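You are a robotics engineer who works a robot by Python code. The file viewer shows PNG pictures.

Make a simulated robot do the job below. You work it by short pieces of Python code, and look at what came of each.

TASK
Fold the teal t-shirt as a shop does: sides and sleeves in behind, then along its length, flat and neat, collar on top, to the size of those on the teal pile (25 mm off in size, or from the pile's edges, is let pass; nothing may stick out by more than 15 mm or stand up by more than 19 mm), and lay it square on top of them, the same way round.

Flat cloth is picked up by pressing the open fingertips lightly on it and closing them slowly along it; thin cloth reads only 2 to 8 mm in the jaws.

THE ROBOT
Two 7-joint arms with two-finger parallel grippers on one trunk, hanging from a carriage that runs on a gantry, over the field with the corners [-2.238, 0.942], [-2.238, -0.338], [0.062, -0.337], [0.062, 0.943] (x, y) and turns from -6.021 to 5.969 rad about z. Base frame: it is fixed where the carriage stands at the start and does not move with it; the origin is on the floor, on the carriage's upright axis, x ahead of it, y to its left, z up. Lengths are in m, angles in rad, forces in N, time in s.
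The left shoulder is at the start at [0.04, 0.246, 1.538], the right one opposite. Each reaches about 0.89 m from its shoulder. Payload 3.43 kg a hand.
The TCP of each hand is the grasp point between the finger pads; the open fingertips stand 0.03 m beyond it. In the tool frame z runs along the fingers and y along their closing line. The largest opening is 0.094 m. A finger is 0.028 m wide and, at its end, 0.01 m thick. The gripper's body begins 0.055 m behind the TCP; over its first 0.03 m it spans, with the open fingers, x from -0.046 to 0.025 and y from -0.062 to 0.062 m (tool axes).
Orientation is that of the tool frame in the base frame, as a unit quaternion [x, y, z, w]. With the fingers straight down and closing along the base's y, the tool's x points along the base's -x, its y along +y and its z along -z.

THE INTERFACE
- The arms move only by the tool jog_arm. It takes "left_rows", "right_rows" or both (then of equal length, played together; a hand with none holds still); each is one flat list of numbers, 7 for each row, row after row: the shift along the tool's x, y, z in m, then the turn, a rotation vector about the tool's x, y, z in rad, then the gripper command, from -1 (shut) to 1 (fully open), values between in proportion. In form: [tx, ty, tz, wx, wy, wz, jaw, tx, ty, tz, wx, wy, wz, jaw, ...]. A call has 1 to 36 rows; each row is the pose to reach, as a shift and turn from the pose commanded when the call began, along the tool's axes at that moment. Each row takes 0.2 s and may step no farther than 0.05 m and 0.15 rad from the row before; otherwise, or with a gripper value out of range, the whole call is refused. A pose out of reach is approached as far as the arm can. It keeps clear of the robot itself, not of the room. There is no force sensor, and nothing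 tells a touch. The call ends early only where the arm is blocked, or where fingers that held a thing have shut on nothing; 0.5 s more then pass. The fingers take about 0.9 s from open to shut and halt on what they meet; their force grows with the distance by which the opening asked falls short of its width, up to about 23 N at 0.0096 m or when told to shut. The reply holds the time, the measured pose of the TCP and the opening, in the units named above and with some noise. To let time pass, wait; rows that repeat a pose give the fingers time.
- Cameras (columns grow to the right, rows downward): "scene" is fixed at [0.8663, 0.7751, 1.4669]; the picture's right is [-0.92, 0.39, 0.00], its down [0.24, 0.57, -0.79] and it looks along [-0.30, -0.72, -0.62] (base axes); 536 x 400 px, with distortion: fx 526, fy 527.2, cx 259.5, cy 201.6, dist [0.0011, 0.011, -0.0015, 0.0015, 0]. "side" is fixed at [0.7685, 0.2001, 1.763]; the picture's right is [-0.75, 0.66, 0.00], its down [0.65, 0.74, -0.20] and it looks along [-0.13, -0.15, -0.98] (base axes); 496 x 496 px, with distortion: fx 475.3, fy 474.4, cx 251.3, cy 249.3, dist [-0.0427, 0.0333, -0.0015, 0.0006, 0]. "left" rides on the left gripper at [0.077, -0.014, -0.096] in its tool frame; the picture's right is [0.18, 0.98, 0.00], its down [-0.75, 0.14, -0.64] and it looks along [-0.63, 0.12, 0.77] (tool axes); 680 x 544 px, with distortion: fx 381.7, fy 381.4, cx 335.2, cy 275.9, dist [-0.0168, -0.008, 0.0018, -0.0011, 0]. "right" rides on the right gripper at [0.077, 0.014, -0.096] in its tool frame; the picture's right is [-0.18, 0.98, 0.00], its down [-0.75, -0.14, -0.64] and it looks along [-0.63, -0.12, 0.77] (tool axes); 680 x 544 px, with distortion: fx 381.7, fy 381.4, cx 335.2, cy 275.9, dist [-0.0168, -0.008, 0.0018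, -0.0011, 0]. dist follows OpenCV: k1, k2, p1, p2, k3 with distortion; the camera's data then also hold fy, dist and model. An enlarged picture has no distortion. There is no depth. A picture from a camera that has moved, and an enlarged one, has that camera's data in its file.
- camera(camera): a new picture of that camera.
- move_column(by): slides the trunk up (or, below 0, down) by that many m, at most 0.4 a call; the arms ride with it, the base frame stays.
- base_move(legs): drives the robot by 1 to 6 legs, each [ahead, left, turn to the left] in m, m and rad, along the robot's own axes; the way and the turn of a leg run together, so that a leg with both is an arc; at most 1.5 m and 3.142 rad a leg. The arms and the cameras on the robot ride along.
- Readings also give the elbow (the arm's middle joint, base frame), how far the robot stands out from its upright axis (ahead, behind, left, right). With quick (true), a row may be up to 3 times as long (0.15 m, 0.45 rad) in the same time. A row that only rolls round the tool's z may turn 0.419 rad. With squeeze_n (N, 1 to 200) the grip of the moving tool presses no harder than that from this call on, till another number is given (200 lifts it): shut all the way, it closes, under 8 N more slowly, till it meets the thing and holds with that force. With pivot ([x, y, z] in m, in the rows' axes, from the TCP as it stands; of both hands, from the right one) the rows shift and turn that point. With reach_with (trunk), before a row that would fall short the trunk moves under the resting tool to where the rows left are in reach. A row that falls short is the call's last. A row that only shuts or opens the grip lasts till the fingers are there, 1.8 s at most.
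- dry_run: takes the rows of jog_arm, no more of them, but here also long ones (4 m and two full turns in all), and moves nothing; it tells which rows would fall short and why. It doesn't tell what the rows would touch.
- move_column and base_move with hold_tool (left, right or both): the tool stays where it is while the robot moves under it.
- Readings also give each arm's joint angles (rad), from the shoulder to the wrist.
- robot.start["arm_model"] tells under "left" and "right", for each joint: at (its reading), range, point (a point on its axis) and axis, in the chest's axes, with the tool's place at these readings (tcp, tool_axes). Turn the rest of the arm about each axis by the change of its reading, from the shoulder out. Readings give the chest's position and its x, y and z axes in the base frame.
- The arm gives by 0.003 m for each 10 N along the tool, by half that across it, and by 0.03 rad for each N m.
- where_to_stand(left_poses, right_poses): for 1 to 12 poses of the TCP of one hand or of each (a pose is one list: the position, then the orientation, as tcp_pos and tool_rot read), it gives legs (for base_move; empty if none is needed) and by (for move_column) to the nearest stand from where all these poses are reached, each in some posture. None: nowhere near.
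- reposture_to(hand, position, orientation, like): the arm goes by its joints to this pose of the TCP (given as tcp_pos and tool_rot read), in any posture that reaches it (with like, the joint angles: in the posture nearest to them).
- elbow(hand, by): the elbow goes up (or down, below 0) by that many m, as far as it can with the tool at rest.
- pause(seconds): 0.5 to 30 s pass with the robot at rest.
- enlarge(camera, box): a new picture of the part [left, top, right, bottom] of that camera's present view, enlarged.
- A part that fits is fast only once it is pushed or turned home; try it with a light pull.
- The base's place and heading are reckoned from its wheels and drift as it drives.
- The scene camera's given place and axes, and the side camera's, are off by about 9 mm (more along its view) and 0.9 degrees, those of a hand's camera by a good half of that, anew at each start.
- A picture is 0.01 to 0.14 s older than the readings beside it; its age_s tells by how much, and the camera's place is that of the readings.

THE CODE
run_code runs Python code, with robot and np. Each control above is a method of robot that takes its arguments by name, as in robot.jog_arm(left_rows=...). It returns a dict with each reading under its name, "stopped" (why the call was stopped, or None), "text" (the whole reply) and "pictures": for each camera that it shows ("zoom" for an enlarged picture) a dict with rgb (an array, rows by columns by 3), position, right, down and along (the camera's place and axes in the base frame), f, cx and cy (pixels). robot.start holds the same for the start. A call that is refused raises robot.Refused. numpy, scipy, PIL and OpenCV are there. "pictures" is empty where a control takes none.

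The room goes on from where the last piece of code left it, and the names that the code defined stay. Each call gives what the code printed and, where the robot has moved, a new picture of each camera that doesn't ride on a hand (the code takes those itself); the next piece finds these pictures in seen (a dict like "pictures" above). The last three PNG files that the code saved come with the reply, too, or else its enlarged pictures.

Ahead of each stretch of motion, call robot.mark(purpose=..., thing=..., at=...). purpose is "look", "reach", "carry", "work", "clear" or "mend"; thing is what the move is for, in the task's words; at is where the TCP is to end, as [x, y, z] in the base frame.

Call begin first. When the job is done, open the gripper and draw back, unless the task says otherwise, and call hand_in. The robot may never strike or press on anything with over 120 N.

Request:
begin()

```text
The code runs in /workdir/runs/start0.
time: 0.0
left_tcp_pos: [0.4858, 0.4513, 1.0767]
left_tool_rot: [0.0, 1.0, 0.0, 0.0]
left_grip_width: 0.094
left_joint angles: [0.272, 0.133, 0.387, 1.473, 0.08, -1.775, -0.489]
left_elbow: [0.158, 0.303, 1.224]
right_tcp_pos: [0.4513, -0.1025, 1.087]
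right_tool_rot: [0.003, 1.0, 0.002, -0.002]
right_grip_width: 0.094
right_joint angles: [0.136, -0.054, -0.323, 1.703, -0.014, -1.852, 0.346]
right_elbow: [0.115, -0.218, 1.208]
trunk travel left (down, up): [-0.691, 0.09]
robot x, y, heading: [0.003, -0.003, 0.0]
stands out: [0.54, 0.09, 0.51, 0.31]
chest position: [-0.0, -0.0, 1.5382]
chest axes: [[1.0, 0.0, 0.0], [0.0, 1.0, 0.0], [0.0, 0.0, 1.0]]
at 0 s; pictures: scene, side
```

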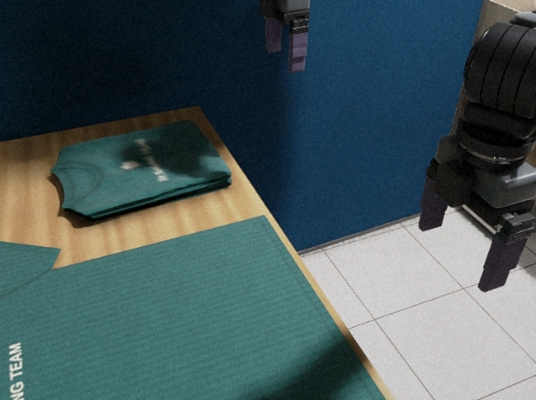

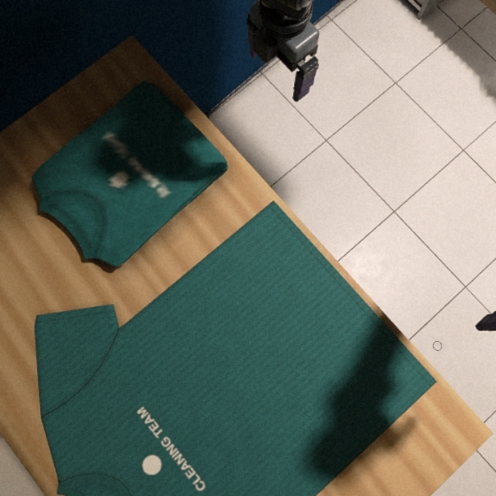

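```python
print(robot.start.keys())
for k,v in robot.start.items():
    if k not in('pictures','text'): print(k,v)
for c,p in robot.start['pictures'].items():
    print(c,{k:v for k,v in p.items() if k!='rgb'})
from PIL import Image
r=robot.camera(camera='left'); pl=r['pictures']['left']
r=robot.camera(camera='right'); pr=r['pictures']['right']
Image.fromarray(pl['rgb']).save('l.png');Image.fromarray(pr['rgb']).save('r.png')
print({k:v for k,v in pl.items() if k!='rgb'})
print({k:v for k,v in pr.items() if k!='rgb'})
Image.fromarray(robot.start['pictures']['side']['rgb']).resize((992,992),Image.LANCZOS).save('s.png')
```

```text
dict_keys(['stopped', 'text', 'time', 'left_tcp_pos', 'left_tool_rot', 'left_grip_width', 'left_joint angles', 'left_elbow', 'right_tcp_pos', 'right_tool_rot', 'right_grip_width', 'right_joint angles', 'right_elbow', 'trunk travel left (down, up)', 'robot x, y, heading', 'stands out', 'chest position', 'chest axes', 'pictures', 'arm_model'])
stopped None
time 0.0
left_tcp_pos [0.4858, 0.4513, 1.0767]
left_tool_rot [0.0, 1.0, 0.0, 0.0]
left_grip_width 0.094
left_joint angles [0.272, 0.133, 0.387, 1.473, 0.08, -1.775, -0.489]
left_elbow [0.158, 0.303, 1.224]
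right_tcp_pos [0.4513, -0.1025, 1.087]
right_tool_rot [0.003, 1.0, 0.002, -0.002]
right_grip_width 0.094
right_joint angles [0.136, -0.054, -0.323, 1.703, -0.014, -1.852, 0.346]
right_elbow [0.115, -0.218, 1.208]
trunk travel left (down, up) [-0.691, 0.09]
robot x, y, heading [0.003, -0.003, 0.0]
stands out [0.54, 0.09, 0.51, 0.31]
chest position [-0.0, -0.0, 1.5382]
chest axes [[1.0, 0.0, 0.0], [0.0, 1.0, 0.0], [0.0, 0.0, 1.0]]
arm_model {'left': {'at': [0.27262, 0.13334, 0.38834, 1.47236, 0.08029, -1.77483, -0.48782], 'range': [[-1.15192, 2.96706], [-0.40143, 2.56563], [-2.56563, 2.56563], [0.03491, 2.51327], [-1.46608, 1.46608], [-2.00713, 2.00713], [-3.00197, 3.00197]], 'point': [[0.04, 0.1732, 0.0], [0.04, 0.2462, 0.0], [0.0671, 0.2597, -0.097], [0.1579, 0.303, -0.3141], [0.4181, 0.4153, -0.2874], [0.4857, 0.4512, -0.2715], [0.4858, 0.4512, -0.3265]], 'axis': [[0.0, -1.0, 0.0], [0.9631, 0.0, 0.2692], [-0.2668, -0.1329, 0.9545], [0.3977, -0.9174, -0.0166], [-0.1793, -0.0954, 0.9792], [0.4687, -0.8834, -0.0003], [-0.0003, -0.0005, 1.0]], 'slides': [False, False, False, False, False, False, False], 'tcp': [0.4858, 0.4513, -0.4615], 'tool_axes': [[-1.0, 0.0001, -0.0003], [0.0001, 1.0, 0.0005], [0.0003, 0.0005, -1.0]]}, 'right': {'at': [0.13614, -0.05411, -0.32271, 1.70344, -0.01414, -1.85214, 0.3454], 'range': [[-1.15192, 2.96706], [-0.40143, 2.56563], [-2.56563, 2.56563], [0.03491, 2.51327], [-1.46608, 1.46608], [-2.00713, 2.00713], [-3.00197, 3.00197]], 'point': [[0.04, -0.1732, 0.0], [0.04, -0.2462, 0.0], [0.0538, -0.2407, -0.1005], [0.1152, -0.2179, -0.3306], [0.3812, -0.1281, -0.2827], [0.452, -0.1031, -0.2612], [0.4518, -0.1029, -0.3162]], 'axis': [[0.0, -1.0, 0.0], [-0.9908, 0.0, -0.1356], [0.1354, 0.0542, -0.9893], [0.3212, -0.947, -0.0079], [0.2583, 0.0956, -0.9613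], [0.3341, -0.9425, -0.004], [-0.0036, 0.0029, -1.0]], 'slides': [False, False, False, False, False, False, False], 'tcp': [0.4513, -0.1025, -0.4512], 'tool_axes': [[-1.0, 0.0047, 0.0036], [0.0047, 1.0, 0.0029], [-0.0036, 0.0029, -1.0]]}}
scene {'position': array([0.8663, 0.7751, 1.4669]), 'right': array([-0.922 ,  0.3873,  0.    ]), 'down': array([ 0.2393,  0.5697, -0.7862]), 'along': array([-0.3045, -0.7249, -0.618 ]), 'f': 526.0, 'cx': 259.5, 'cy': 201.6, 'fy': 527.2, 'dist': array([ 0.0011,  0.011 , -0.0015,  0.0015,  0.    ]), 'model': 'radial', 'age_s': 0.076}
right {'position': array([ 0.3752, -0.0879,  1.183 ]), 'right': array([0.1877, 0.9822, 0.0025]), 'down': array([ 0.7556, -0.146 ,  0.6385]), 'along': array([ 0.6275, -0.118 , -0.7696]), 'f': 381.7, 'cx': 335.2, 'cy': 275.9, 'fy': 381.4, 'dist': array([-0.0168, -0.008 ,  0.0018, -0.0011,  0.    ]), 'model': 'radial', 'age_s': 0.049}
left {'position': array([0.409 , 0.4375, 1.1727]), 'right': array([-0.1849,  0.9827,  0.001 ]), 'down': array([0.7536, 0.1412, 0.642 ]), 'along': array([ 0.6308,  0.1194, -0.7667]), 'f': 381.7, 'cx': 335.2, 'cy': 275.9, 'fy': 381.4, 'dist': array([-0.0168, -0.008 ,  0.0018, -0.0011,  0.    ]), 'model': 'radial', 'age_s': 0.042}
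side {'position': array([0.7685, 0.2001, 1.763 ]), 'right': array([-0.7527,  0.6583,  0.    ]), 'down': array([ 0.6452,  0.7377, -0.1988]), 'along': array([-0.1309, -0.1496, -0.98  ]), 'f': 475.3, 'cx': 251.3, 'cy': 249.3, 'fy': 474.4, 'dist': array([-0.0427,  0.0333, -0.0015,  0.0006,  0.    ]), 'model': 'radial', 'age_s': 0.097}
{'position': array([0.409 , 0.4375, 1.1727]), 'right': array([-0.1849,  0.9827,  0.001 ]), 'down': array([0.7536, 0.1412, 0.642 ]), 'along': array([ 0.6308,  0.1194, -0.7667]), 'f': 381.7, 'cx': 335.2, 'cy': 275.9, 'fy': 381.4, 'dist': array([-0.0168, -0.008 ,  0.0018, -0.0011,  0.    ]), 'model': 'radial', 'age_s': 0.042}
{'position': array([ 0.3752, -0.0879,  1.183 ]), 'right': array([0.1877, 0.9822, 0.0025]), 'down': array([ 0.7556, -0.146 ,  0.6385]), 'along': array([ 0.6275, -0.118 , -0.7696]), 'f': 381.7, 'cx': 335.2, 'cy': 275.9, 'fy': 381.4, 'dist': array([-0.0168, -0.008 ,  0.0018, -0.0011,  0.    ]), 'model': 'radial', 'age_s': 0.049}
at 0 s; pictures: l.png, r.png, s.png
```

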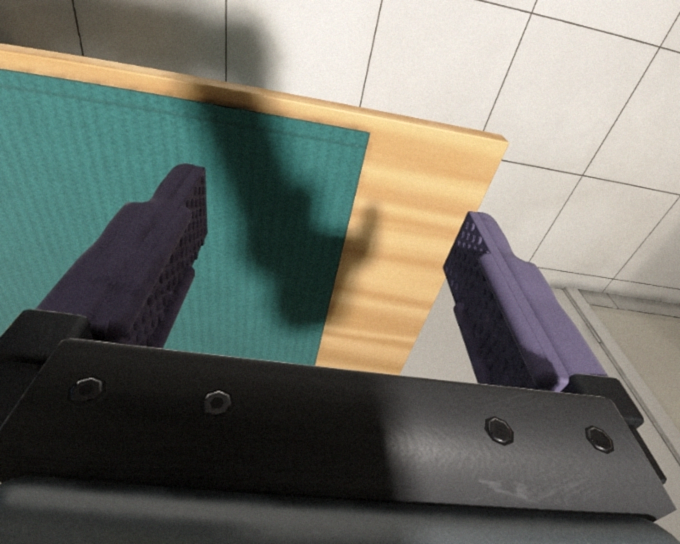

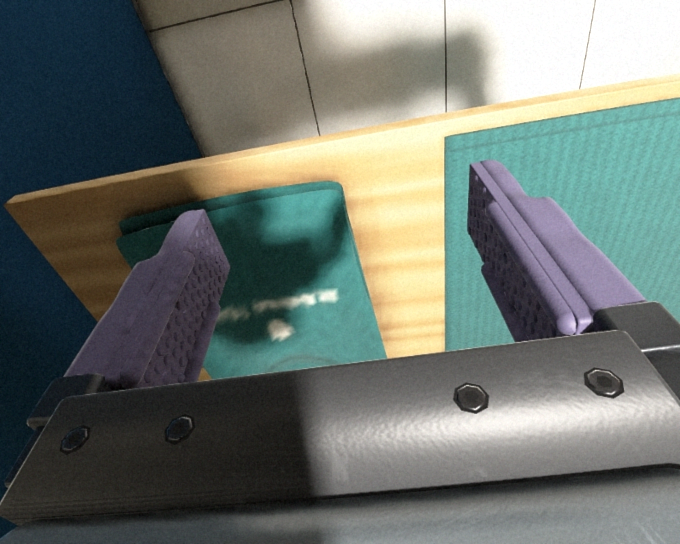

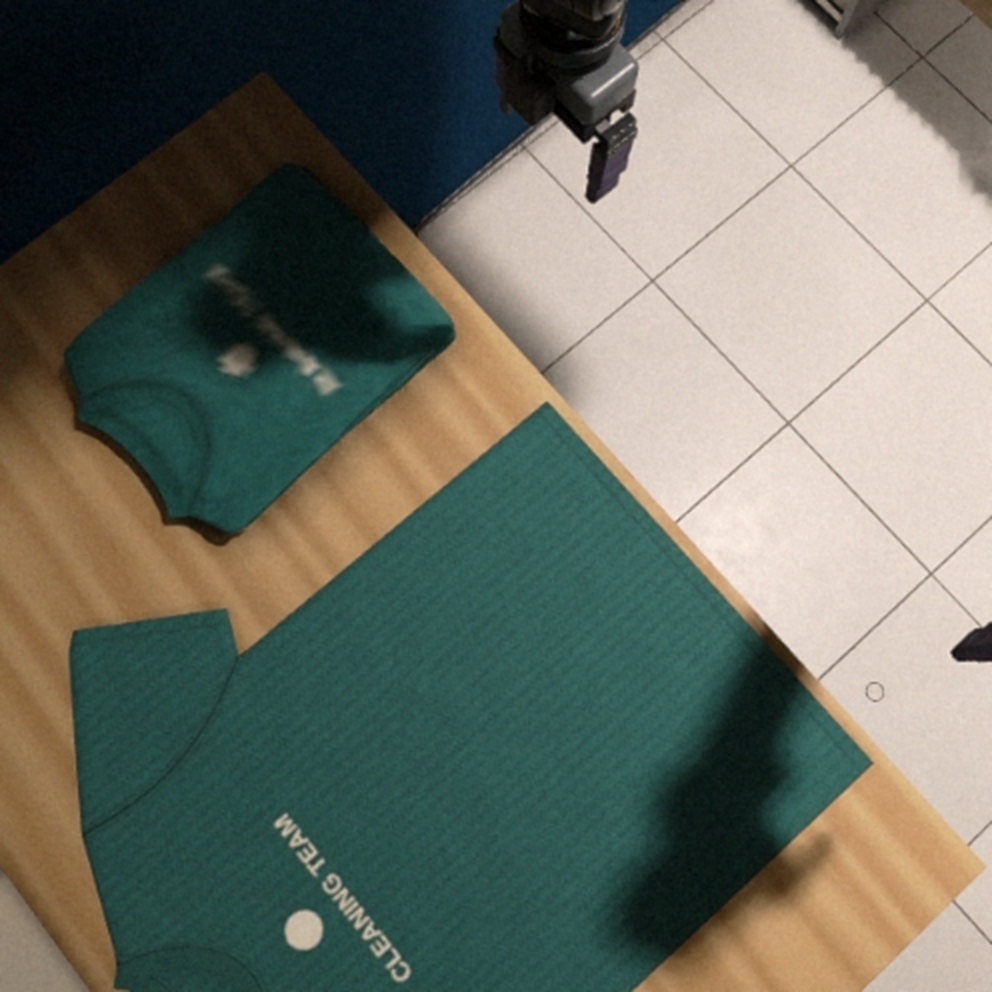

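```python
import cv2
def K(p): return np.array([[p['f'],0,p['cx']],[0,p.get('fy',p['f']),p['cy']],[0,0,1.]])
def Dd(p): return np.array(p.get('dist',np.zeros(5)),float)
def Rm(p):
    R=np.array([p['right'],p['down'],p['along']],float)
    u,s,vt=np.linalg.svd(R); return u@vt
def ray(p,uv):
    n=cv2.undistortPoints(np.array(uv,float).reshape(-1,1,2),K(p),Dd(p)).reshape(-1,2)
    d=np.c_[n,np.ones(len(n))]@Rm(p)
    return d/np.linalg.norm(d,axis=1,keepdims=True)
def onz(p,uv,z):
    d=ray(p,uv); o=np.array(p['position'])
    return o+d*((z-o[2])/d[:,2])[:,None]
def proj(p,P):
    P=np.array(P,float).reshape(-1,3)
    c=(P-np.array(p['position']))@Rm(p).T
    x=c[:,0]/c[:,2];y=c[:,1]/c[:,2];k1,k2,p1,p2,k3=Dd(p)
    r2=x*x+y*y;g=1+k1*r2+k2*r2*r2+k3*r2**3
    xd=x*g+2*p1*x*y+p2*(r2+2*x*x);yd=y*g+p1*(r2+2*y*y)+2*p2*x*y
    uv=np.c_[xd*p['f']+p['cx'],yd*p.get('fy',p['f'])+p['cy']]
    uv[(c[:,2]<0.01)|(r2>2.0)]=-1000
    return uv
def tri(obs):
    A=np.zeros((3,3));b=np.zeros(3);L=[]
    for p,uv in obs:
        d=ray(p,[uv])[0];M=np.eye(3)-np.outer(d,d);A+=M;b+=M@np.array(p['position']);L.append((M,np.array(p['position'])))
    X=np.linalg.solve(A,b)
    return X,[float(np.linalg.norm(M@(X-o))) for M,o in L]
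S0=robot.start['pictures']['side'];C0=robot.start['pictures']['scene'];L0=pl;R0=pr
print('hem R',tri([(S0,(274,201)),(C0,(264,215)),(R0,(445,136))]))
print('hem R s/c',tri([(S0,(274,201)),(C0,(264,215))]))
print('hem L',tri([(S0,(436,381.5)),(L0,(370,132))]))
print('table R corner',tri([(S0,(132,36)),(C0,(198,106)),(R0,(5,205))]))
print('table L corner',tri([(S0,(493,433)),(L0,(507,141))]))
print('sleeve',tri([(S0,(113.5,305)),(C0,(60,249))]))
print('pit',tri([(S0,(119,327)),(C0,(53,268))]))
zs=[]
for cam,box in [('side',[0,250,248,496]),('side',[10,60,250,300]),('scene',[30,90,270,270])]:
    zs.append(robot.enlarge(camera=cam,box=box)['pictures']['zoom'])
    print({k:v for k,v in zs[-1].items() if k!='rgb'},zs[-1]['rgb'].shape)
```

```text
hem R (array([0.53347153, 0.00269425, 0.77520752]), [0.0043590456911676454, 0.003904702768517288, 0.005028961589665626])
hem R s/c (array([ 0.52861082, -0.00084248,  0.76675709]), [0.0014753017604400389, 0.001475301760440044])
hem L (array([0.53668461, 0.49890534, 0.78039482]), [0.0008148958646312402, 0.000814895864631378])
table R corner (array([ 0.51399929, -0.52001433,  0.77163841]), [0.005181336608942176, 0.008931541968552472, 0.007956167898131375])
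table L corner (array([0.52069938, 0.64698825, 0.77179595]), [0.0017004990882444773, 0.001700499088244043])
sleeve (array([ 0.93250689, -0.05093375,  0.77304653]), [0.0016224105774068607, 0.0016224105774067829])
pit (array([ 0.95167633, -0.00833319,  0.76885384]), [0.0005680504105003981, 0.0005680504105007298])
{'position': array([0.7685, 0.2001, 1.763 ]), 'right': array([-0.7527,  0.6583,  0.    ]), 'down': array([ 0.6452,  0.7377, -0.1988]), 'along': array([-0.1309, -0.1496, -0.98  ]), 'f': 934.7, 'cx': 502.3, 'cy': -0.2, 'age_s': 0.097} (496, 496, 3)
{'position': array([0.7685, 0.2001, 1.763 ]), 'right': array([-0.7527,  0.6583,  0.    ]), 'down': array([ 0.6452,  0.7377, -0.1988]), 'along': array([-0.1309, -0.1496, -0.98  ]), 'f': 969.7, 'cx': 498.4, 'cy': 390.8, 'age_s': 0.097} (496, 496, 3)
{'position': array([0.8663, 0.7751, 1.4669]), 'right': array([-0.922 ,  0.3873,  0.    ]), 'down': array([ 0.2393,  0.5697, -0.7862]), 'along': array([-0.3045, -0.7249, -0.618 ]), 'f': 1157.6, 'cx': 509.3, 'cy': 244.8, 'age_s': 0.076} (396, 536, 3)
at 0 s; pictures: 004_zoom.png, 005_zoom.png, 006_zoom.png
```

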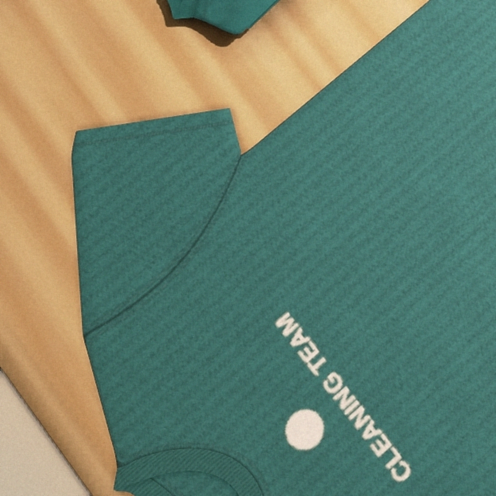

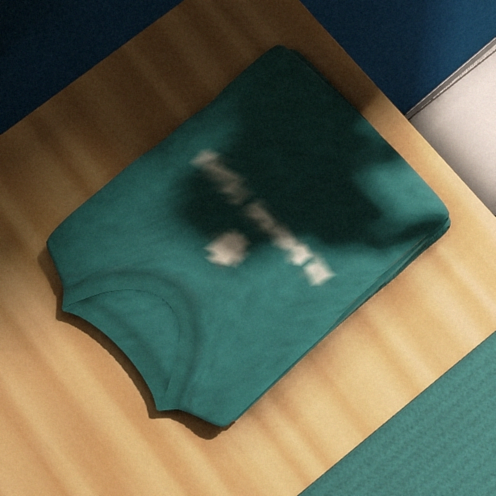

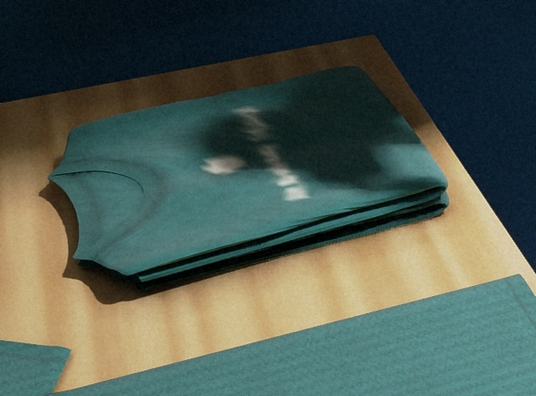

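```python
def ortho(p,z,x0=0.4,x1=1.45,y0=-0.6,y1=0.75,res=0.0015,grid=True,step=0.1):
    # picture: up = +x, left = +y
    xs=np.arange(x1,x0,-res);ys=np.arange(y1,y0,-res)
    X,Y=np.meshgrid(xs,ys,indexing='ij')
    uv=proj(p,np.c_[X.ravel(),Y.ravel(),np.full(X.size,z)]).astype(np.float32)
    im=cv2.remap(np.ascontiguousarray(p['rgb']),uv[:,0].reshape(X.shape),uv[:,1].reshape(X.shape),cv2.INTER_CUBIC)
    if grid:
        ov=im.copy()
        for x in np.arange(np.ceil(x0/step)*step,x1,step):
            r=int(round((x1-x)/res));cv2.line(ov,(0,r),(im.shape[1],r),(255,255,0),1)
        for y in np.arange(np.ceil(y0/step)*step,y1,step):
            c=int(round((y1-y)/res));cv2.line(ov,(c,0),(c,im.shape[0]),(255,255,0),1)
        im=cv2.addWeighted(im,0.7,ov,0.3,0)
        for x in np.arange(np.ceil(x0/step)*step,x1,step):
            r=int(round((x1-x)/res));cv2.putText(im,'%.2f'%x,(2,r-2),0,0.4,(255,255,0),1)
        for y in np.arange(np.ceil(y0/step)*step,y1,step):
            c=int(round((y1-y)/res));cv2.putText(im,'%.2f'%y,(c+2,12),0,0.4,(255,255,0),1)
    return im
def save(im,n): Image.fromarray(im).save(n)
save(ortho(S0,0.772),'o1.png');save(ortho(C0,0.772),'o2.png')
ZT=0.772
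print(onz(S0,[(274,201),(436,381.5),(113.5,305),(119,327),(36,316),(42,416),(58,482),(57,494),(152,465),(132,36),(493,433),(0,436),(41,496)],ZT).round(3))
print('pile')
for a,b in [((47,243),(69,130)),((62,309),(48,177)),((157,410),(77,260)),((227,427),(128,274)),((449,221),(446,186)),((278,46),(355,66))]:
    print(tri([(zs[1],a),(zs[2],b)]))
```

```text
[[ 5.280e-01  1.000e-03  7.720e-01]
 [ 5.350e-01  5.020e-01  7.720e-01]
 [ 9.310e-01 -5.100e-02  7.720e-01]
 [ 9.510e-01 -8.000e-03  7.720e-01]
 [ 1.068e+00 -1.400e-01  7.720e-01]
 [ 1.178e+00  3.000e-02  7.720e-01]
 [ 1.229e+00  1.510e-01  7.720e-01]
 [ 1.243e+00  1.670e-01  7.720e-01]
 [ 1.069e+00  2.470e-01  7.720e-01]
 [ 5.100e-01 -5.240e-01  7.720e-01]
 [ 5.200e-01  6.490e-01  7.720e-01]
 [ 1.265e+00  6.000e-03  7.720e-01]
 [ 1.269e+00  1.490e-01  7.720e-01]]
pile
(array([ 0.89309018, -0.37929815,  0.79541987]), [0.001143734418995259, 0.0011437344189952315])
(array([ 0.92476749, -0.31721044,  0.78233335]), [6.09550234679117e-05, 6.095502346826546e-05])
(array([ 0.91409242, -0.16565431,  0.78144978]), [0.0009313958249042957, 0.000931395824904272])
(array([ 0.87067088, -0.09814486,  0.8021116 ]), [0.0010980639609204045, 0.0010980639609203082])
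(array([ 0.55942901, -0.11783268,  0.80090533]), [0.00011729933948397491, 0.0001172993394837906])
(array([ 0.56786264, -0.39966541,  0.79212474]), [0.0013932243778945282, 0.0013932243778947506])
at 0 s; pictures: o1.png, o2.png
```

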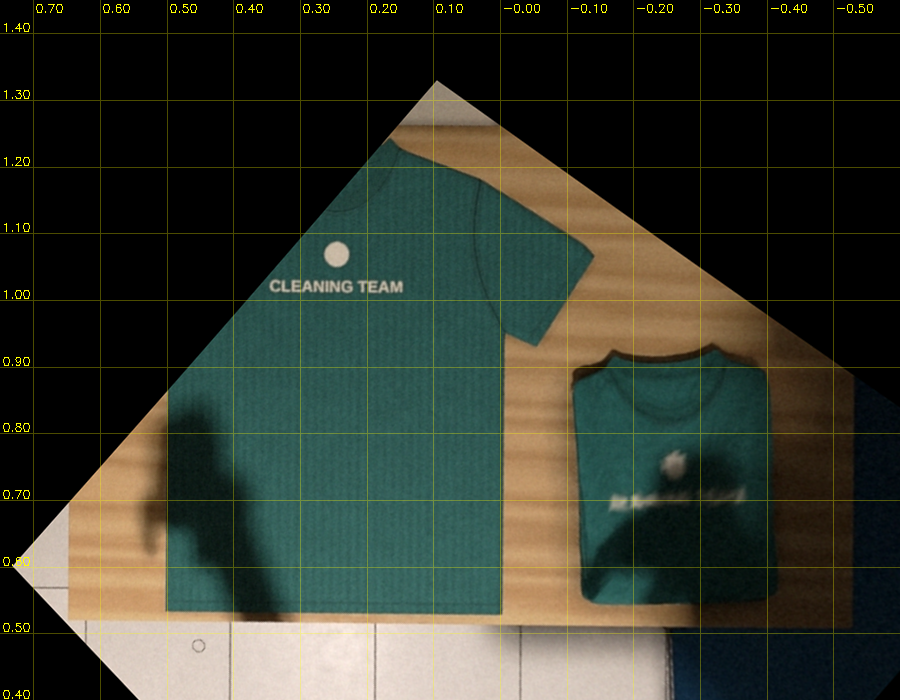

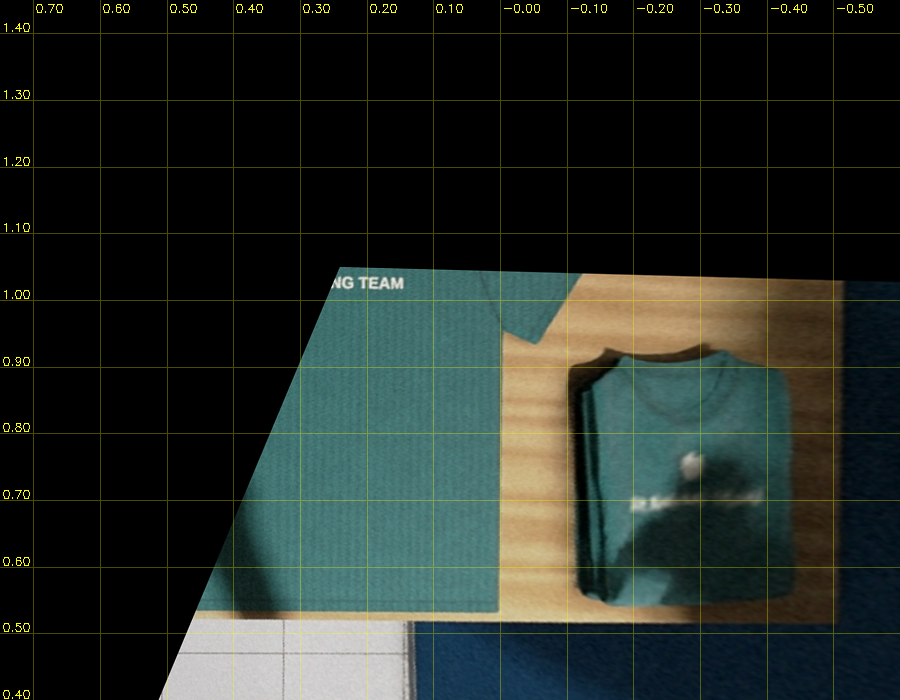

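```python
z1=robot.enlarge(camera='side',box=[45,440,145,496])['pictures']['zoom']
z2=robot.enlarge(camera='left',box=[310,100,410,180])['pictures']['zoom']
z3=robot.enlarge(camera='scene',box=[150,150,280,247])['pictures']['zoom']
```

```text
at 0 s; pictures: 007_zoom.png, 008_zoom.png, 009_zoom.png
```

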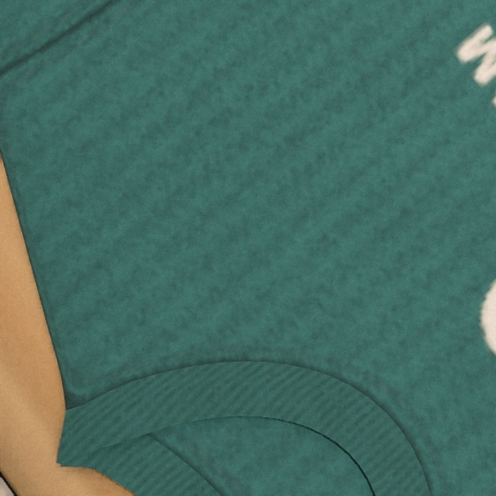

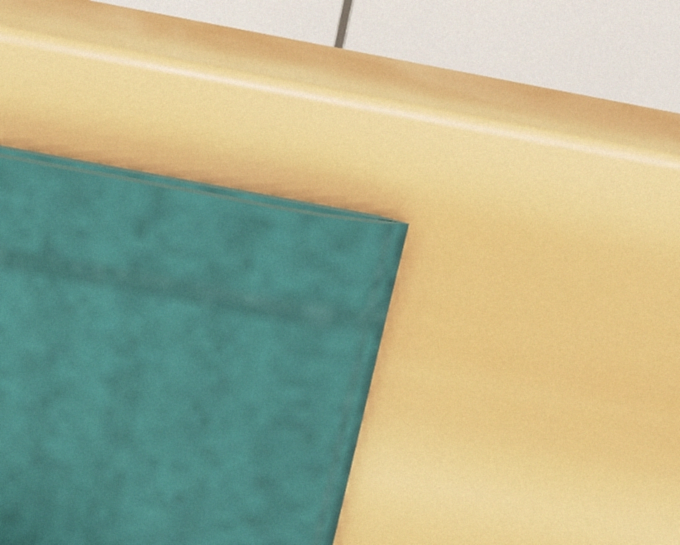

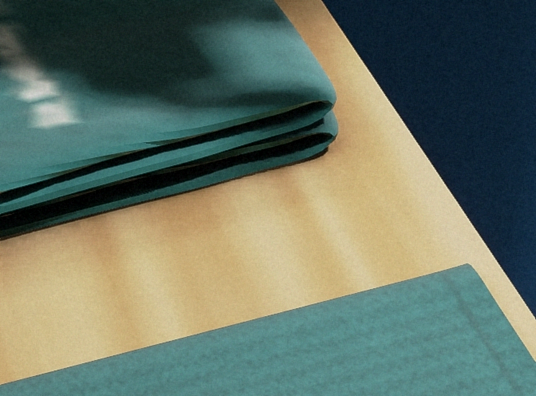

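```python
from scipy.spatial.transform import Rotation as Ro, Slerp
from scipy.optimize import least_squares
AM=robot.start['arm_model']
def fk(h,q,full=False):
    m=AM[h];R=np.eye(3);t=np.zeros(3);pts=[]
    for i in range(7):
        a=np.array(m['axis'][i]);a=a/np.linalg.norm(a);p=np.array(m['point'][i])
        pts.append(R@p+t)
        th=q[i]-m['at'][i];Kx=np.array([[0,-a[2],a[1]],[a[2],0,-a[0]],[-a[1],a[0],0]])
        Ri=np.eye(3)+np.sin(th)*Kx+(1-np.cos(th))*Kx@Kx
        t=R@(p-Ri@p)+t;R=R@Ri
    P=R@np.array(m['tcp'])+t;Rt=R@np.array(m['tool_axes']).T
    return (P,Rt,pts) if full else (P,Rt)
def Rz(a): return Ro.from_euler('z',a).as_matrix()
def Ry(a): return Ro.from_euler('y',a).as_matrix()
def Rx(a): return Ro.from_euler('x',a).as_matrix()
RD=np.diag([-1.,1,-1]);dg=np.pi/180
def ik(h,P,R,stand,q0=None,tries=4):
    # stand=(x,y,heading,chest z)
    Rb=Rz(stand[2]);Pc=Rb.T@(np.array(P)-np.array([stand[0],stand[1],stand[3]]));Rc=Rb.T@R
    rg=np.array(AM[h]['range']);lo=rg[:,0]+0.03;hi=rg[:,1]-0.03
    best=None;rs=np.random.RandomState(0)
    for k in range(tries):
        s=np.array(q0 if q0 is not None else AM[h]['at'])+(rs.randn(7)*0.6 if k else 0);s=np.clip(s,lo+1e-3,hi-1e-3)
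        def f(q):
            p,r=fk(h,q);return np.r_[p-Pc,0.2*Ro.from_matrix(r@Rc.T).as_rotvec(),0.001*(q-s)]
        o=least_squares(f,s,bounds=(lo,hi),max_nfev=60)
        e=np.linalg.norm(o.fun[:6])
        if best is None or e<best[0]: best=(e,o.x)
        if e<5e-4: break
    el=Rb@fk(h,best[1],True)[2][3]+np.array([stand[0],stand[1],stand[3]])
    return round(best[0],4),best[1].round(2),el.round(2)
def tcp_from_tip(T,R): return np.array(T)-R[:,2]*0.03
print('wall',onz(S0,[(210,113),(357,0)],0.0).round(3),onz(C0,[(298,254),(420,213)],0.0).round(3))
# phase 2 collar right: left holds hem (0.30,0.458), right pinches the shoulder (0.94,0.458)
for st in [(0.06,0.458,0,1.15),(0.06,0.40,20*dg,1.15),(0.06,0.35,30*dg,1.2),(0.06,0.30,40*dg,1.2)]:
    print(st)
    print('  L',ik('left',[0.30,0.458,0.82],RD,st))
    for tl in (20,30,40):
        R=Ry(-tl*dg)@RD
        print('  R',tl,ik('right',tcp_from_tip([0.94,0.458,0.775],R),R,st))
for zc in (1.05,1.15,1.25):
  for tl in (0,8,16):
    st=(0.06,0.275,0,zc);R=Ry(-tl*dg)@Rz(-90*dg)@RD
    print(zc,tl,ik('left',tcp_from_tip([0.82,0.61,0.78],R),R,st))
```

```text
wall [[ 0.289 -0.601  0.   ]
 [-0.524 -0.591  0.   ]] [[ 0.133 -0.573 -0.   ]
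 [-0.474 -0.598  0.   ]]
(0.06, 0.458, 0, 1.15)
  L (np.float64(0.0419), array([-0.13,  0.16, -0.88,  2.36, -0.  , -1.98,  0.89]), array([0.08, 0.73, 0.81]))
  R 20 (np.float64(0.0954), array([ 1.22, -0.28, -0.23,  0.18,  0.  , -0.83,  0.36]), array([0.41, 0.31, 1.07]))
  R 30 (np.float64(0.0755), array([ 1.2 , -0.28, -0.33,  0.18,  0.  , -0.72,  0.43]), array([0.41, 0.31, 1.06]))
  R 40 (np.float64(0.0587), array([ 1.17, -0.27, -0.48,  0.18,  0.  , -0.6 ,  0.55]), array([0.41, 0.32, 1.05]))
(0.06, 0.4, 0.3490658503988659, 1.15)
  L (np.float64(0.0428), array([-0.07,  0.1 , -0.92,  2.29, -0.  , -1.98,  0.58]), array([0.  , 0.65, 0.81]))
  R 20 (np.float64(0.0417), array([ 1.24, -0.02, -0.16,  0.18,  0.  , -0.97,  0.44]), array([0.49, 0.31, 1.07]))
  R 30 (np.float64(0.0209), array([ 1.22, -0.02, -0.28,  0.18,  0.  , -0.86,  0.53]), array([0.48, 0.31, 1.06]))
  R 40 (np.float64(0.0032), array([ 1.19, -0.03, -0.46,  0.18,  0.  , -0.75,  0.68]), array([0.48, 0.31, 1.05]))
(0.06, 0.35, 0.5235987755982988, 1.2)
  L (np.float64(0.0181), array([-0.05,  0.07, -0.89,  2.14, -0.  , -1.98,  0.36]), array([-0.03,  0.58,  0.86]))
  R 20 (np.float64(0.0349), array([ 1.17,  0.1 , -0.14,  0.18,  0.  , -0.93,  0.51]), array([0.51, 0.29, 1.1 ]))
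  R 30 (np.float64(0.0157), array([ 1.14,  0.09, -0.29,  0.18,  0.  , -0.82,  0.63]), array([0.51, 0.3 , 1.09]))
  R 40 (np.float64(0.0003), array([ 1.09,  0.09, -0.46,  0.23,  0.05, -0.74,  0.75]), array([0.5 , 0.3 , 1.07]))
(0.06, 0.3, 0.6981317007977318, 1.2)
  L (np.float64(0.0177), array([-0.01,  0.02, -0.85,  2.08, -0.  , -1.98,  0.15]), array([-0.04,  0.51,  0.86]))
  R 20 (np.float64(0.02), array([ 1.16,  0.22, -0.11,  0.18,  0.  , -0.98,  0.57]), array([0.54, 0.29, 1.09]))
  R 30 (np.float64(0.001), array([ 1.13,  0.21, -0.26,  0.19,  0.01, -0.88,  0.68]), array([0.53, 0.29, 1.08]))
  R 40 (np.float64(0.0), array([ 0.88,  0.24, -0.3 ,  0.6 ,  0.17, -0.92,  0.65]), array([0.5 , 0.26, 1.01]))
1.05 0 (np.float64(0.0177), array([ 1.41,  0.12,  0.02,  0.18,  0.  , -1.53, -1.69]), array([0.44, 0.56, 1.03]))
1.05 8 (np.float64(0.0001), array([ 1.29,  0.14,  0.06,  0.4 , -0.21, -1.55, -1.51]), array([0.43, 0.57, 0.99]))
1.05 16 (np.float64(0.0), array([ 1.09,  0.14,  0.14,  0.76, -0.4 , -1.58, -1.36]), array([0.41, 0.57, 0.92]))
1.15 0 (np.float64(0.028), array([ 1.27,  0.12,  0.04,  0.18,  0.  , -1.35, -1.69]), array([0.43, 0.56, 1.08]))
1.15 8 (np.float64(0.0065), array([ 1.26,  0.12,  0.06,  0.18, -0.  , -1.28, -1.7 ]), array([0.43, 0.56, 1.08]))
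1.15 16 (np.float64(0.0), array([ 1.02,  0.15,  0.06,  0.6 , -0.32, -1.34, -1.41]), array([0.4 , 0.58, 1.  ]))
1.25 0 (np.float64(0.0487), array([ 1.13,  0.11,  0.05,  0.18,  0.  , -1.15, -1.69]), array([0.42, 0.56, 1.13]))
1.25 8 (np.float64(0.0283), array([ 1.12,  0.11,  0.08,  0.18,  0.  , -1.07, -1.71]), array([0.42, 0.56, 1.13]))
1.25 16 (np.float64(0.0088), array([ 1.1 ,  0.11,  0.11,  0.18, -0.  , -0.98, -1.73]), array([0.41, 0.56, 1.13]))
at 0 s; pictures: none, as the robot has not moved
```

```python
H=('left','right')
def ikt(h,T,R,st): 
    e,q,el=ik(h,tcp_from_tip(T,R),R,st); return '%.4f %s el%s'%(e,q,el)
print('phase1')
for zc in (1.2,1.3):
    st=(0.058,0.29,0,zc)
    for T,tl in (([0.55,0.39,0.772],0),([0.42,0.43,0.77],0),([0.29,0.46,0.70],0),([0.29,0.46,0.70],15)):
        R=Ry(-tl*dg)@RD
        print(zc,T,tl,ikt('left',T,R,st),'|',ikt('right',np.array(T)-[0,0.28,0],R,st))
print('phase2')
for st in [(0.058,0.29,40*dg,1.2),(0.058,0.29,45*dg,1.15),(0.058,0.29,35*dg,1.2)]:
    print(st,ikt('left',[0.29,0.46,0.70],RD,st))
    for tl in (15,20,25,30): print('   ',tl,ikt('right',[0.915,0.46,0.777],Ry(-tl*dg)@RD,st))
print('phase4')
for zc in (1.1,1.2):
  st=(0.058,0.295,0,zc)
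  for x,z,ft in ((0.42,0.85,20),(0.6,0.82,15),(0.835,0.78,15)):
    print(zc,x,ikt('left',[x,0.615,z],Ry(-ft*dg)@Rz(-90*dg)@RD,st),'|',ikt('right',[x,-0.025,z],Ry(-ft*dg)@Rz(-90*dg)@Ry(-25*dg)@RD,st))

last=dict(robot.start)
cmd={};jaw={'left':1.0,'right':1.0}
def meas(h,r=None):
    r=r or last
    return np.array(r[h+'_tcp_pos'],float),Ro.from_quat(r[h+'_tool_rot']).as_matrix()
def sync(hs=H):
    for h in hs: cmd[h]=meas(h)
sync()
def tip(h,m=True):
    P,R=meas(h) if m else cmd[h]; return P+0.03*R[:,2]
def rep(r=None):
    r=r or last
    print('t',r['time'],'stopped',r['stopped'],'base',r['robot x, y, heading'],'chest',r['chest position'],'out',r['stands out'])
    for h in H:
        print(' ',h,'tip',tip(h).round(4),'err',((meas(h)[0]-cmd[h][0])*1000).round(1),'rot err',Ro.from_matrix(meas(h)[1]@cmd[h][1].T).as_rotvec().round(3),'w',r[h+'_grip_width'],'q',r[h+'_joint angles'],'el',r[h+'_elbow'])
def J(w): return float(np.clip(2*w/0.094-1,-1,1))
def torows(h,tr):
    P0,R0=cmd[h];out=[]
    for T,R,j in tr:
        P=tcp_from_tip(T,R)
        out+=list(R0.T@(P-P0))+list(Ro.from_matrix(R0.T@R).as_rotvec())+[j]
    return [float(v) for v in out]
def dry(**tr):
    r=robot.dry_run(**{h+'_rows':torows(h,t) for h,t in tr.items()});print(r['text']);return r
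def play(opts={},**tr):
    global last
    n=len(next(iter(tr.values())))
    for i in range(0,n,36):
        part={h:t[i:i+36] for h,t in tr.items()}
        last=robot.jog_arm(**{h+'_rows':torows(h,t) for h,t in part.items()},**opts)
        if last['stopped']:
            print(last['text']);sync(tuple(part));return False
        for h,t in part.items():
            cmd[h]=(tcp_from_tip(t[-1][0],t[-1][1]),t[-1][1]);jaw[h]=t[-1][2]
    return True
from scipy.interpolate import PchipInterpolator
def ease(n,a=0.25):
    t=np.linspace(0,1,2001);v=np.clip(np.minimum(t,1-t)/a,0,1);v=0.15+0.85*(0.5-0.5*np.cos(np.pi*v));s=np.cumsum(v);s=(s-s[0])/(s[-1]-s[0])
    return np.interp(np.arange(1,n+1)/n,t,s)
def path(h,keys,n,us=None,a=0.25):
    ks=[(tip(h,False),cmd[h][1],jaw[h])]+list(keys)
    T=np.array([k[0] for k in ks],float)
    if us is None:
        d=np.r_[0,np.cumsum(np.linalg.norm(np.diff(T,axis=0),axis=1)+1e-4)];us=d/d[-1]
    else: us=np.r_[0,us]
    f=PchipInterpolator(us,T);sl=Slerp(us,Ro.from_matrix([k[1] for k in ks]))
    return [(f(s),sl(min(s,1.0)).as_matrix(),float(np.interp(s,us,[k[2] for k in ks]))) for s in ease(n,a)]
def cam(c,name=None):
    p=robot.camera(camera=c)['pictures'][c]
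    if name: save(p['rgb'],name)
    return p
def col(by,**k):
    global last
    last=robot.move_column(by=by,**k);sync();print('col',last['stopped'])
def base(legs,**k):
    global last
    last=robot.base_move(legs=legs,**k);sync();print('base',last['stopped'])
```

```text
phase1
1.2 [0.55, 0.39, 0.772] 0 0.0000 [ 0.3  -0.04 -0.38  1.66  0.2  -1.96  0.19] el[0.23 0.51 0.89] | 0.0000 [ 0.24 -0.05 -0.13  1.73 -0.04 -1.97  0.17] el[0.21 0.06 0.88]
1.2 [0.42, 0.43, 0.77] 0 0.0081 [-0.11  0.04 -0.32  2.13  0.   -1.98  0.32] el[0.09 0.54 0.86] | 0.0081 [-0.11  0.04 -0.32  2.13 -0.   -1.98  0.32] el[0.09 0.04 0.86]
1.2 [0.29, 0.46, 0.7] 0 0.0000 [-0.51  0.26 -0.39  2.28  0.15 -1.72  0.31] el[-0.04  0.61  0.9 ] | 0.0000 [-0.39  0.26 -0.56  2.23 -0.   -1.76  0.62] el[-0.   -0.03  0.88]
1.2 [0.29, 0.46, 0.7] 15 0.0001 [-0.35  0.74 -0.86  2.35  0.45 -1.41  0.62] el[0.03 0.75 0.94] | 0.0000 [-0.08  0.7  -1.06  2.29  0.02 -1.53  1.17] el[ 0.09 -0.15  0.92]
1.3 [0.55, 0.39, 0.772] 0 0.0000 [ 0.25 -0.06 -0.39  1.44  0.32 -1.69  0.08] el[0.21 0.5  0.98] | 0.0000 [ 0.19 -0.03 -0.12  1.52 -0.07 -1.71  0.19] el[0.19 0.06 0.97]
1.3 [0.42, 0.43, 0.77] 0 0.0000 [-0.13  0.1  -0.41  1.89  0.25 -1.74  0.17] el[0.08 0.56 0.96] | 0.0000 [-0.15  0.04 -0.31  1.9  -0.02 -1.74  0.33] el[0.08 0.04 0.96]
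1.3 [0.29, 0.46, 0.7] 0 0.0000 [-0.5   0.18 -0.41  1.98  0.44 -1.45  0.01] el[-0.04  0.58  0.99] | 0.0000 [-0.38  0.26 -0.59  1.94  0.1  -1.48  0.54] el[-0.   -0.03  0.98]
1.3 [0.29, 0.46, 0.7] 15 0.0000 [-0.71 -0.06 -0.29  2.03  0.54 -1.02 -0.35] el[-0.1   0.51  1.02] | 0.0000 [-0.26  0.5  -1.02  1.97  0.64 -1.23  0.47] el[ 0.04 -0.1   1.  ]
phase2
(0.058, 0.29, 0.6981317007977318, 1.2) 0.0000 [-0.05  0.06 -0.82  1.9   0.01 -1.82  0.12] el[-0.06  0.5   0.86]
    15 0.0189 [ 1.17  0.2  -0.06  0.18  0.   -1.07  0.56] el[0.53 0.28 1.1 ]
    20 0.0085 [ 1.16  0.19 -0.13  0.18  0.   -1.02  0.6 ] el[0.53 0.29 1.1 ]
    25 0.0001 [ 1.08  0.19 -0.17  0.32  0.04 -1.04  0.62] el[0.52 0.28 1.07]
    30 0.0000 [ 0.94  0.2  -0.2   0.55  0.1  -1.07  0.61] el[0.51 0.26 1.03]
(0.058, 0.29, 0.7853981633974483, 1.15) 0.0000 [-0.01 -0.02 -0.85  1.96 -0.05 -1.96  0.11] el[-0.05  0.48  0.81]
    15 0.0000 [ 1.07  0.29  0.02  0.48  0.04 -1.34  0.5 ] el[0.54 0.29 1.02]
    20 0.0000 [ 0.95  0.29 -0.01  0.68  0.07 -1.35  0.51] el[0.53 0.28 0.99]
    25 0.0000 [ 0.86  0.3  -0.05  0.81  0.1  -1.33  0.53] el[0.52 0.26 0.96]
    30 0.0000 [ 0.79  0.31 -0.1   0.91  0.14 -1.29  0.55] el[0.51 0.25 0.95]
(0.058, 0.29, 0.6108652381980153, 1.2) 0.0000 [-0.09  0.1  -0.78  1.95  0.03 -1.82  0.15] el[-0.06  0.52  0.86]
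    15 0.0345 [ 1.18  0.11 -0.1   0.18  0.   -1.03  0.56] el[0.52 0.27 1.1 ]
    20 0.0243 [ 1.17  0.1  -0.17  0.18  0.   -0.98  0.61] el[0.51 0.27 1.1 ]
    25 0.0147 [ 1.16  0.1  -0.25  0.18  0.   -0.93  0.67] el[0.51 0.27 1.09]
    30 0.0059 [ 1.15  0.09 -0.34  0.18  0.   -0.88  0.74] el[0.51 0.28 1.09]
phase4
1.1 0.42 0.0171 [ 2.49 -0.37  2.46  2.48  0.76 -0.05  1.33] el[0.31 0.44 1.34] | 0.0559 [-0.08  0.53 -0.15  2.48 -0.   -1.98  1.92] el[ 0.11 -0.12  0.8 ]
1.1 0.6 0.0192 [ 0.38  0.02  0.18  1.94  0.   -1.98 -1.75] el[0.25 0.55 0.8 ] | 0.0217 [ 0.41  0.4  -0.3   1.93  0.   -1.98  1.81] el[ 0.25 -0.07  0.82]
1.1 0.835 0.0000 [ 1.16  0.13  0.04  0.49 -0.25 -1.39 -1.45] el[0.42 0.59 0.99] | 0.0001 [ 1.2   0.03 -0.45  0.38  0.25 -1.36  1.56] el[0.42 0.05 1.  ]
1.2 0.42 0.0000 [-0.16 -0.26  0.38  2.46 -0.09 -1.89 -1.94] el[0.07 0.47 0.87] | 0.0000 [-0.16  0.65 -0.31  2.43  0.   -1.95  2.14] el[ 0.08 -0.15  0.92]
1.2 0.6 0.0000 [ 0.32 -0.11  0.37  1.8  -0.47 -1.84 -1.48] el[0.23 0.52 0.89] | 0.0000 [ 0.41  0.51 -0.6   1.77  0.45 -1.88  1.66] el[ 0.24 -0.1   0.93]
1.2 0.835 0.0094 [ 1.18  0.1   0.07  0.18 -0.   -1.07 -1.69] el[0.42 0.58 1.1 ] | 0.0152 [ 1.16  0.02 -0.52  0.18  0.   -1.1   1.87] el[0.42 0.06 1.09]
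at 0 s; pictures: none, as the robot has not moved
```

```python
robot.mark(purpose='reach',thing='hem of the teal t-shirt',at=[0.555,0.391,0.80])
base([[0.055,0.293,0]]);rep()
V=[('left',L0),('right',R0)]
L1=cam('left');R1=cam('right')
play(left=path('left',[([0.555,0.391,1.05],RD,J(0.05))],11),right=path('right',[([0.555,0.111,1.05],RD,J(0.05))],11));rep();sync()
L2=cam('left','l.png');R2=cam('right','r.png')
```

```text
base None
t 2.3 stopped None base [0.0545, 0.2896, 0.003] chest [0.0556, 0.2908, 1.5382] out [0.54, 0.09, 0.51, 0.31]
  left tip [0.5414 0.7421 1.0467] err [0. 0. 0.] rot err [0. 0. 0.] w 0.094 q [0.272, 0.133, 0.387, 1.473, 0.08, -1.775, -0.489] el [0.213, 0.594, 1.224]
  right tip [0.5069 0.1884 1.057 ] err [0. 0. 0.] rot err [0. 0. 0.] w 0.094 q [0.136, -0.054, -0.323, 1.703, -0.014, -1.852, 0.346] el [0.171, 0.073, 1.208]
t 4.6 stopped None base [0.0546, 0.2901, 0.003] chest [0.0555, 0.2914, 1.5385] out [0.54, 0.09, 0.41, 0.31]
  left tip [0.5451 0.649  1.0476] err [-10.  257.9  -2.4] rot err [ 0.004 -0.002  0.002] w 0.0799 q [0.25, 0.194, -0.056, 1.518, 0.819, -1.843, -0.792] el [0.208, 0.601, 1.224]
  right tip [0.5227 0.1633 1.0548] err [-32.2  52.2   4.8] rot err [ 0.004  0.004 -0.004] w 0.0799 q [0.159, -0.052, -0.251, 1.672, -0.026, -1.841, 0.284] el [0.179, 0.071, 1.21]
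at 5 s; pictures: scene, side, l.png, r.png
```

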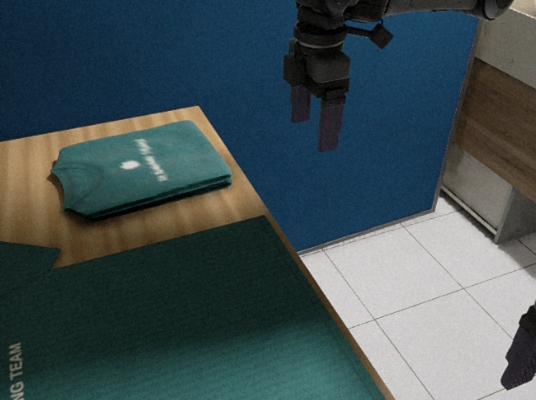

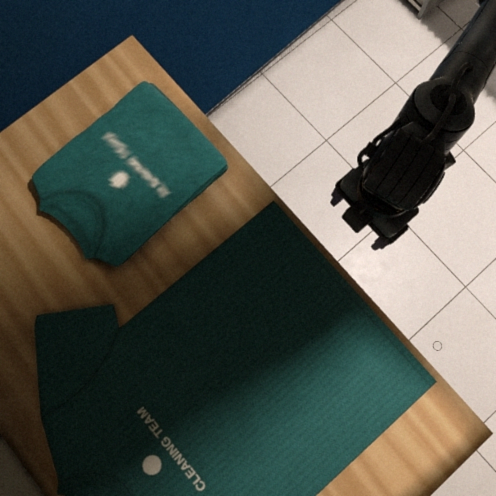

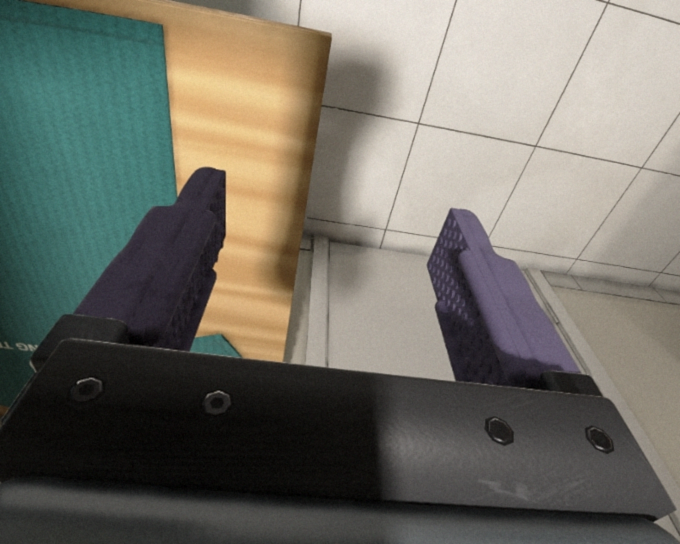

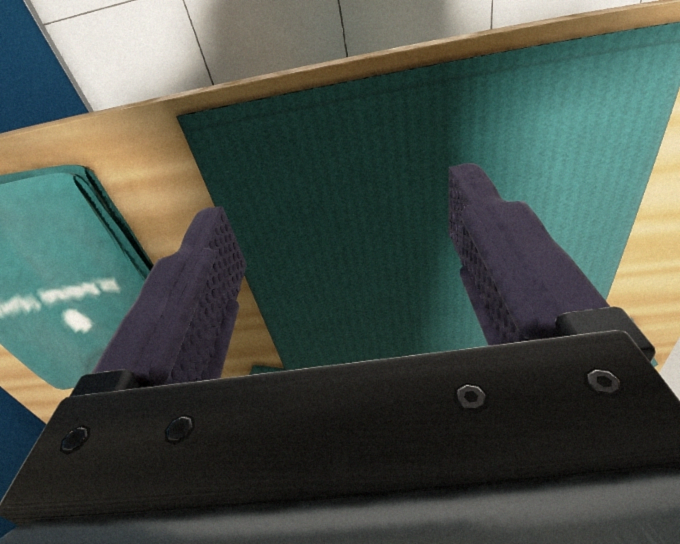

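```python
print(last['text']); print([k for k in last])
tl=path('left',[([0.555,0.391,1.0],RD,J(0.05))],10);tr_=path('right',[([0.555,0.111,1.0],RD,J(0.05))],10)
r=dry(left=tl,right=tr_);print([k for k in r])
```

```text
time: 4.6
left_tcp_pos: [0.545, 0.6489, 1.0776]
left_tool_rot: [-0.001, 1.0, 0.002, 0.001]
left_grip_width: 0.0799
left_joint angles: [0.25, 0.194, -0.056, 1.518, 0.819, -1.843, -0.792]
left_elbow: [0.208, 0.601, 1.224]
left hand out of reach, approached as far as the arm can: row 4 (row 4: the arm would meet the robot's body; short by 0.02 m and 0.0 rad)
right_tcp_pos: [0.5228, 0.1632, 1.0848]
right_tool_rot: [0.002, 1.0, 0.002, -0.002]
right_grip_width: 0.0799
right_joint angles: [0.159, -0.052, -0.251, 1.672, -0.026, -1.841, 0.284]
right_elbow: [0.179, 0.071, 1.21]
left joints allow a turn about the tool's z of: [3.665, 0.0]
right joints allow a turn about the tool's z of: [3.491, 0.0]
trunk travel left (down, up): [-0.691, 0.09]
robot x, y, heading: [0.0546, 0.2901, 0.003]
stands out: [0.54, 0.09, 0.41, 0.31]
chest position: [0.0555, 0.2914, 1.5385]
chest axes: [[1.0, 0.0001, -0.0001], [-0.0001, 1.0, 0.0002], [0.0001, -0.0002, 1.0]]
['stopped', 'text', 'time', 'left_tcp_pos', 'left_tool_rot', 'left_grip_width', 'left_joint angles', 'left_elbow', 'left hand out of reach, approached as far as the arm can', 'right_tcp_pos', 'right_tool_rot', 'right_grip_width', 'right_joint angles', 'right_elbow', "left joints allow a turn about the tool's z of", "right joints allow a turn about the tool's z of", 'trunk travel left (down, up)', 'robot x, y, heading', 'stands out', 'chest position', 'chest axes', 'pictures']
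left hand would fall short: row 1, 2, 3, 4, 5, 6, 7, 8, 9, 10 (row 1: the arm would meet the robot's body; short by 0.008 m and 0.0 rad; another posture of the arm reaches the last pose; with reach_with the robot looks for a place from which the rows are in reach)
['stopped', 'text', 'left hand would fall short', 'pictures']
at 5 s; pictures: scene, side
```

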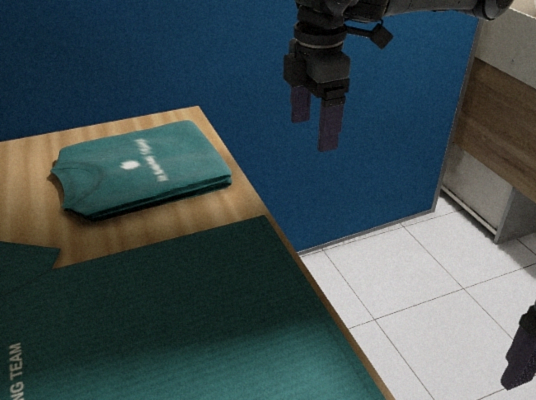

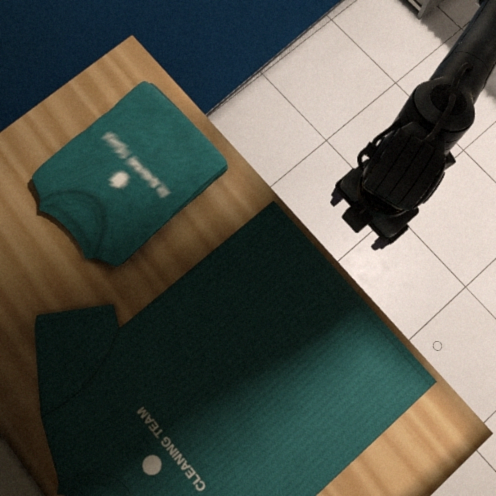

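```python
def short(r): return [ (k,r[k]) for k in r if 'short' in k or 'out of reach' in k]
def play(opts={},**tr):
    global last
    n=len(next(iter(tr.values())))
    for i in range(0,n,36):
        part={h:t[i:i+36] for h,t in tr.items()}
        last=robot.jog_arm(**{h+'_rows':torows(h,t) for h,t in part.items()},**opts)
        if last['stopped'] or short(last):
            print('!!',last['stopped'],short(last));sync(tuple(part));return False
        for h,t in part.items():
            cmd[h]=(tcp_from_tip(t[-1][0],t[-1][1]),t[-1][1]);jaw[h]=t[-1][2]
    return True
jaw['left']=jaw['right']=J(0.08)
for zf,mid in ((0.98,[0.55,0.62,1.0]),(0.96,[0.55,0.62,0.99]),(0.96,[0.57,0.63,0.98]),(0.93,[0.55,0.62,0.97])):
    tl=path('left',[(mid,RD,J(0.07)),([0.555,0.391,zf],RD,J(0.05))],11);tr_=path('right',[([0.555,0.111,zf],RD,J(0.05))],11)
    print(zf,mid);r=dry(left=tl,right=tr_)
```

```text
0.98 [0.55, 0.62, 1.0]
every row is in reach
0.96 [0.55, 0.62, 0.99]
every row is in reach
0.96 [0.57, 0.63, 0.98]
every row is in reach
0.93 [0.55, 0.62, 0.97]
every row is in reach
at 5 s; pictures: scene, side
```

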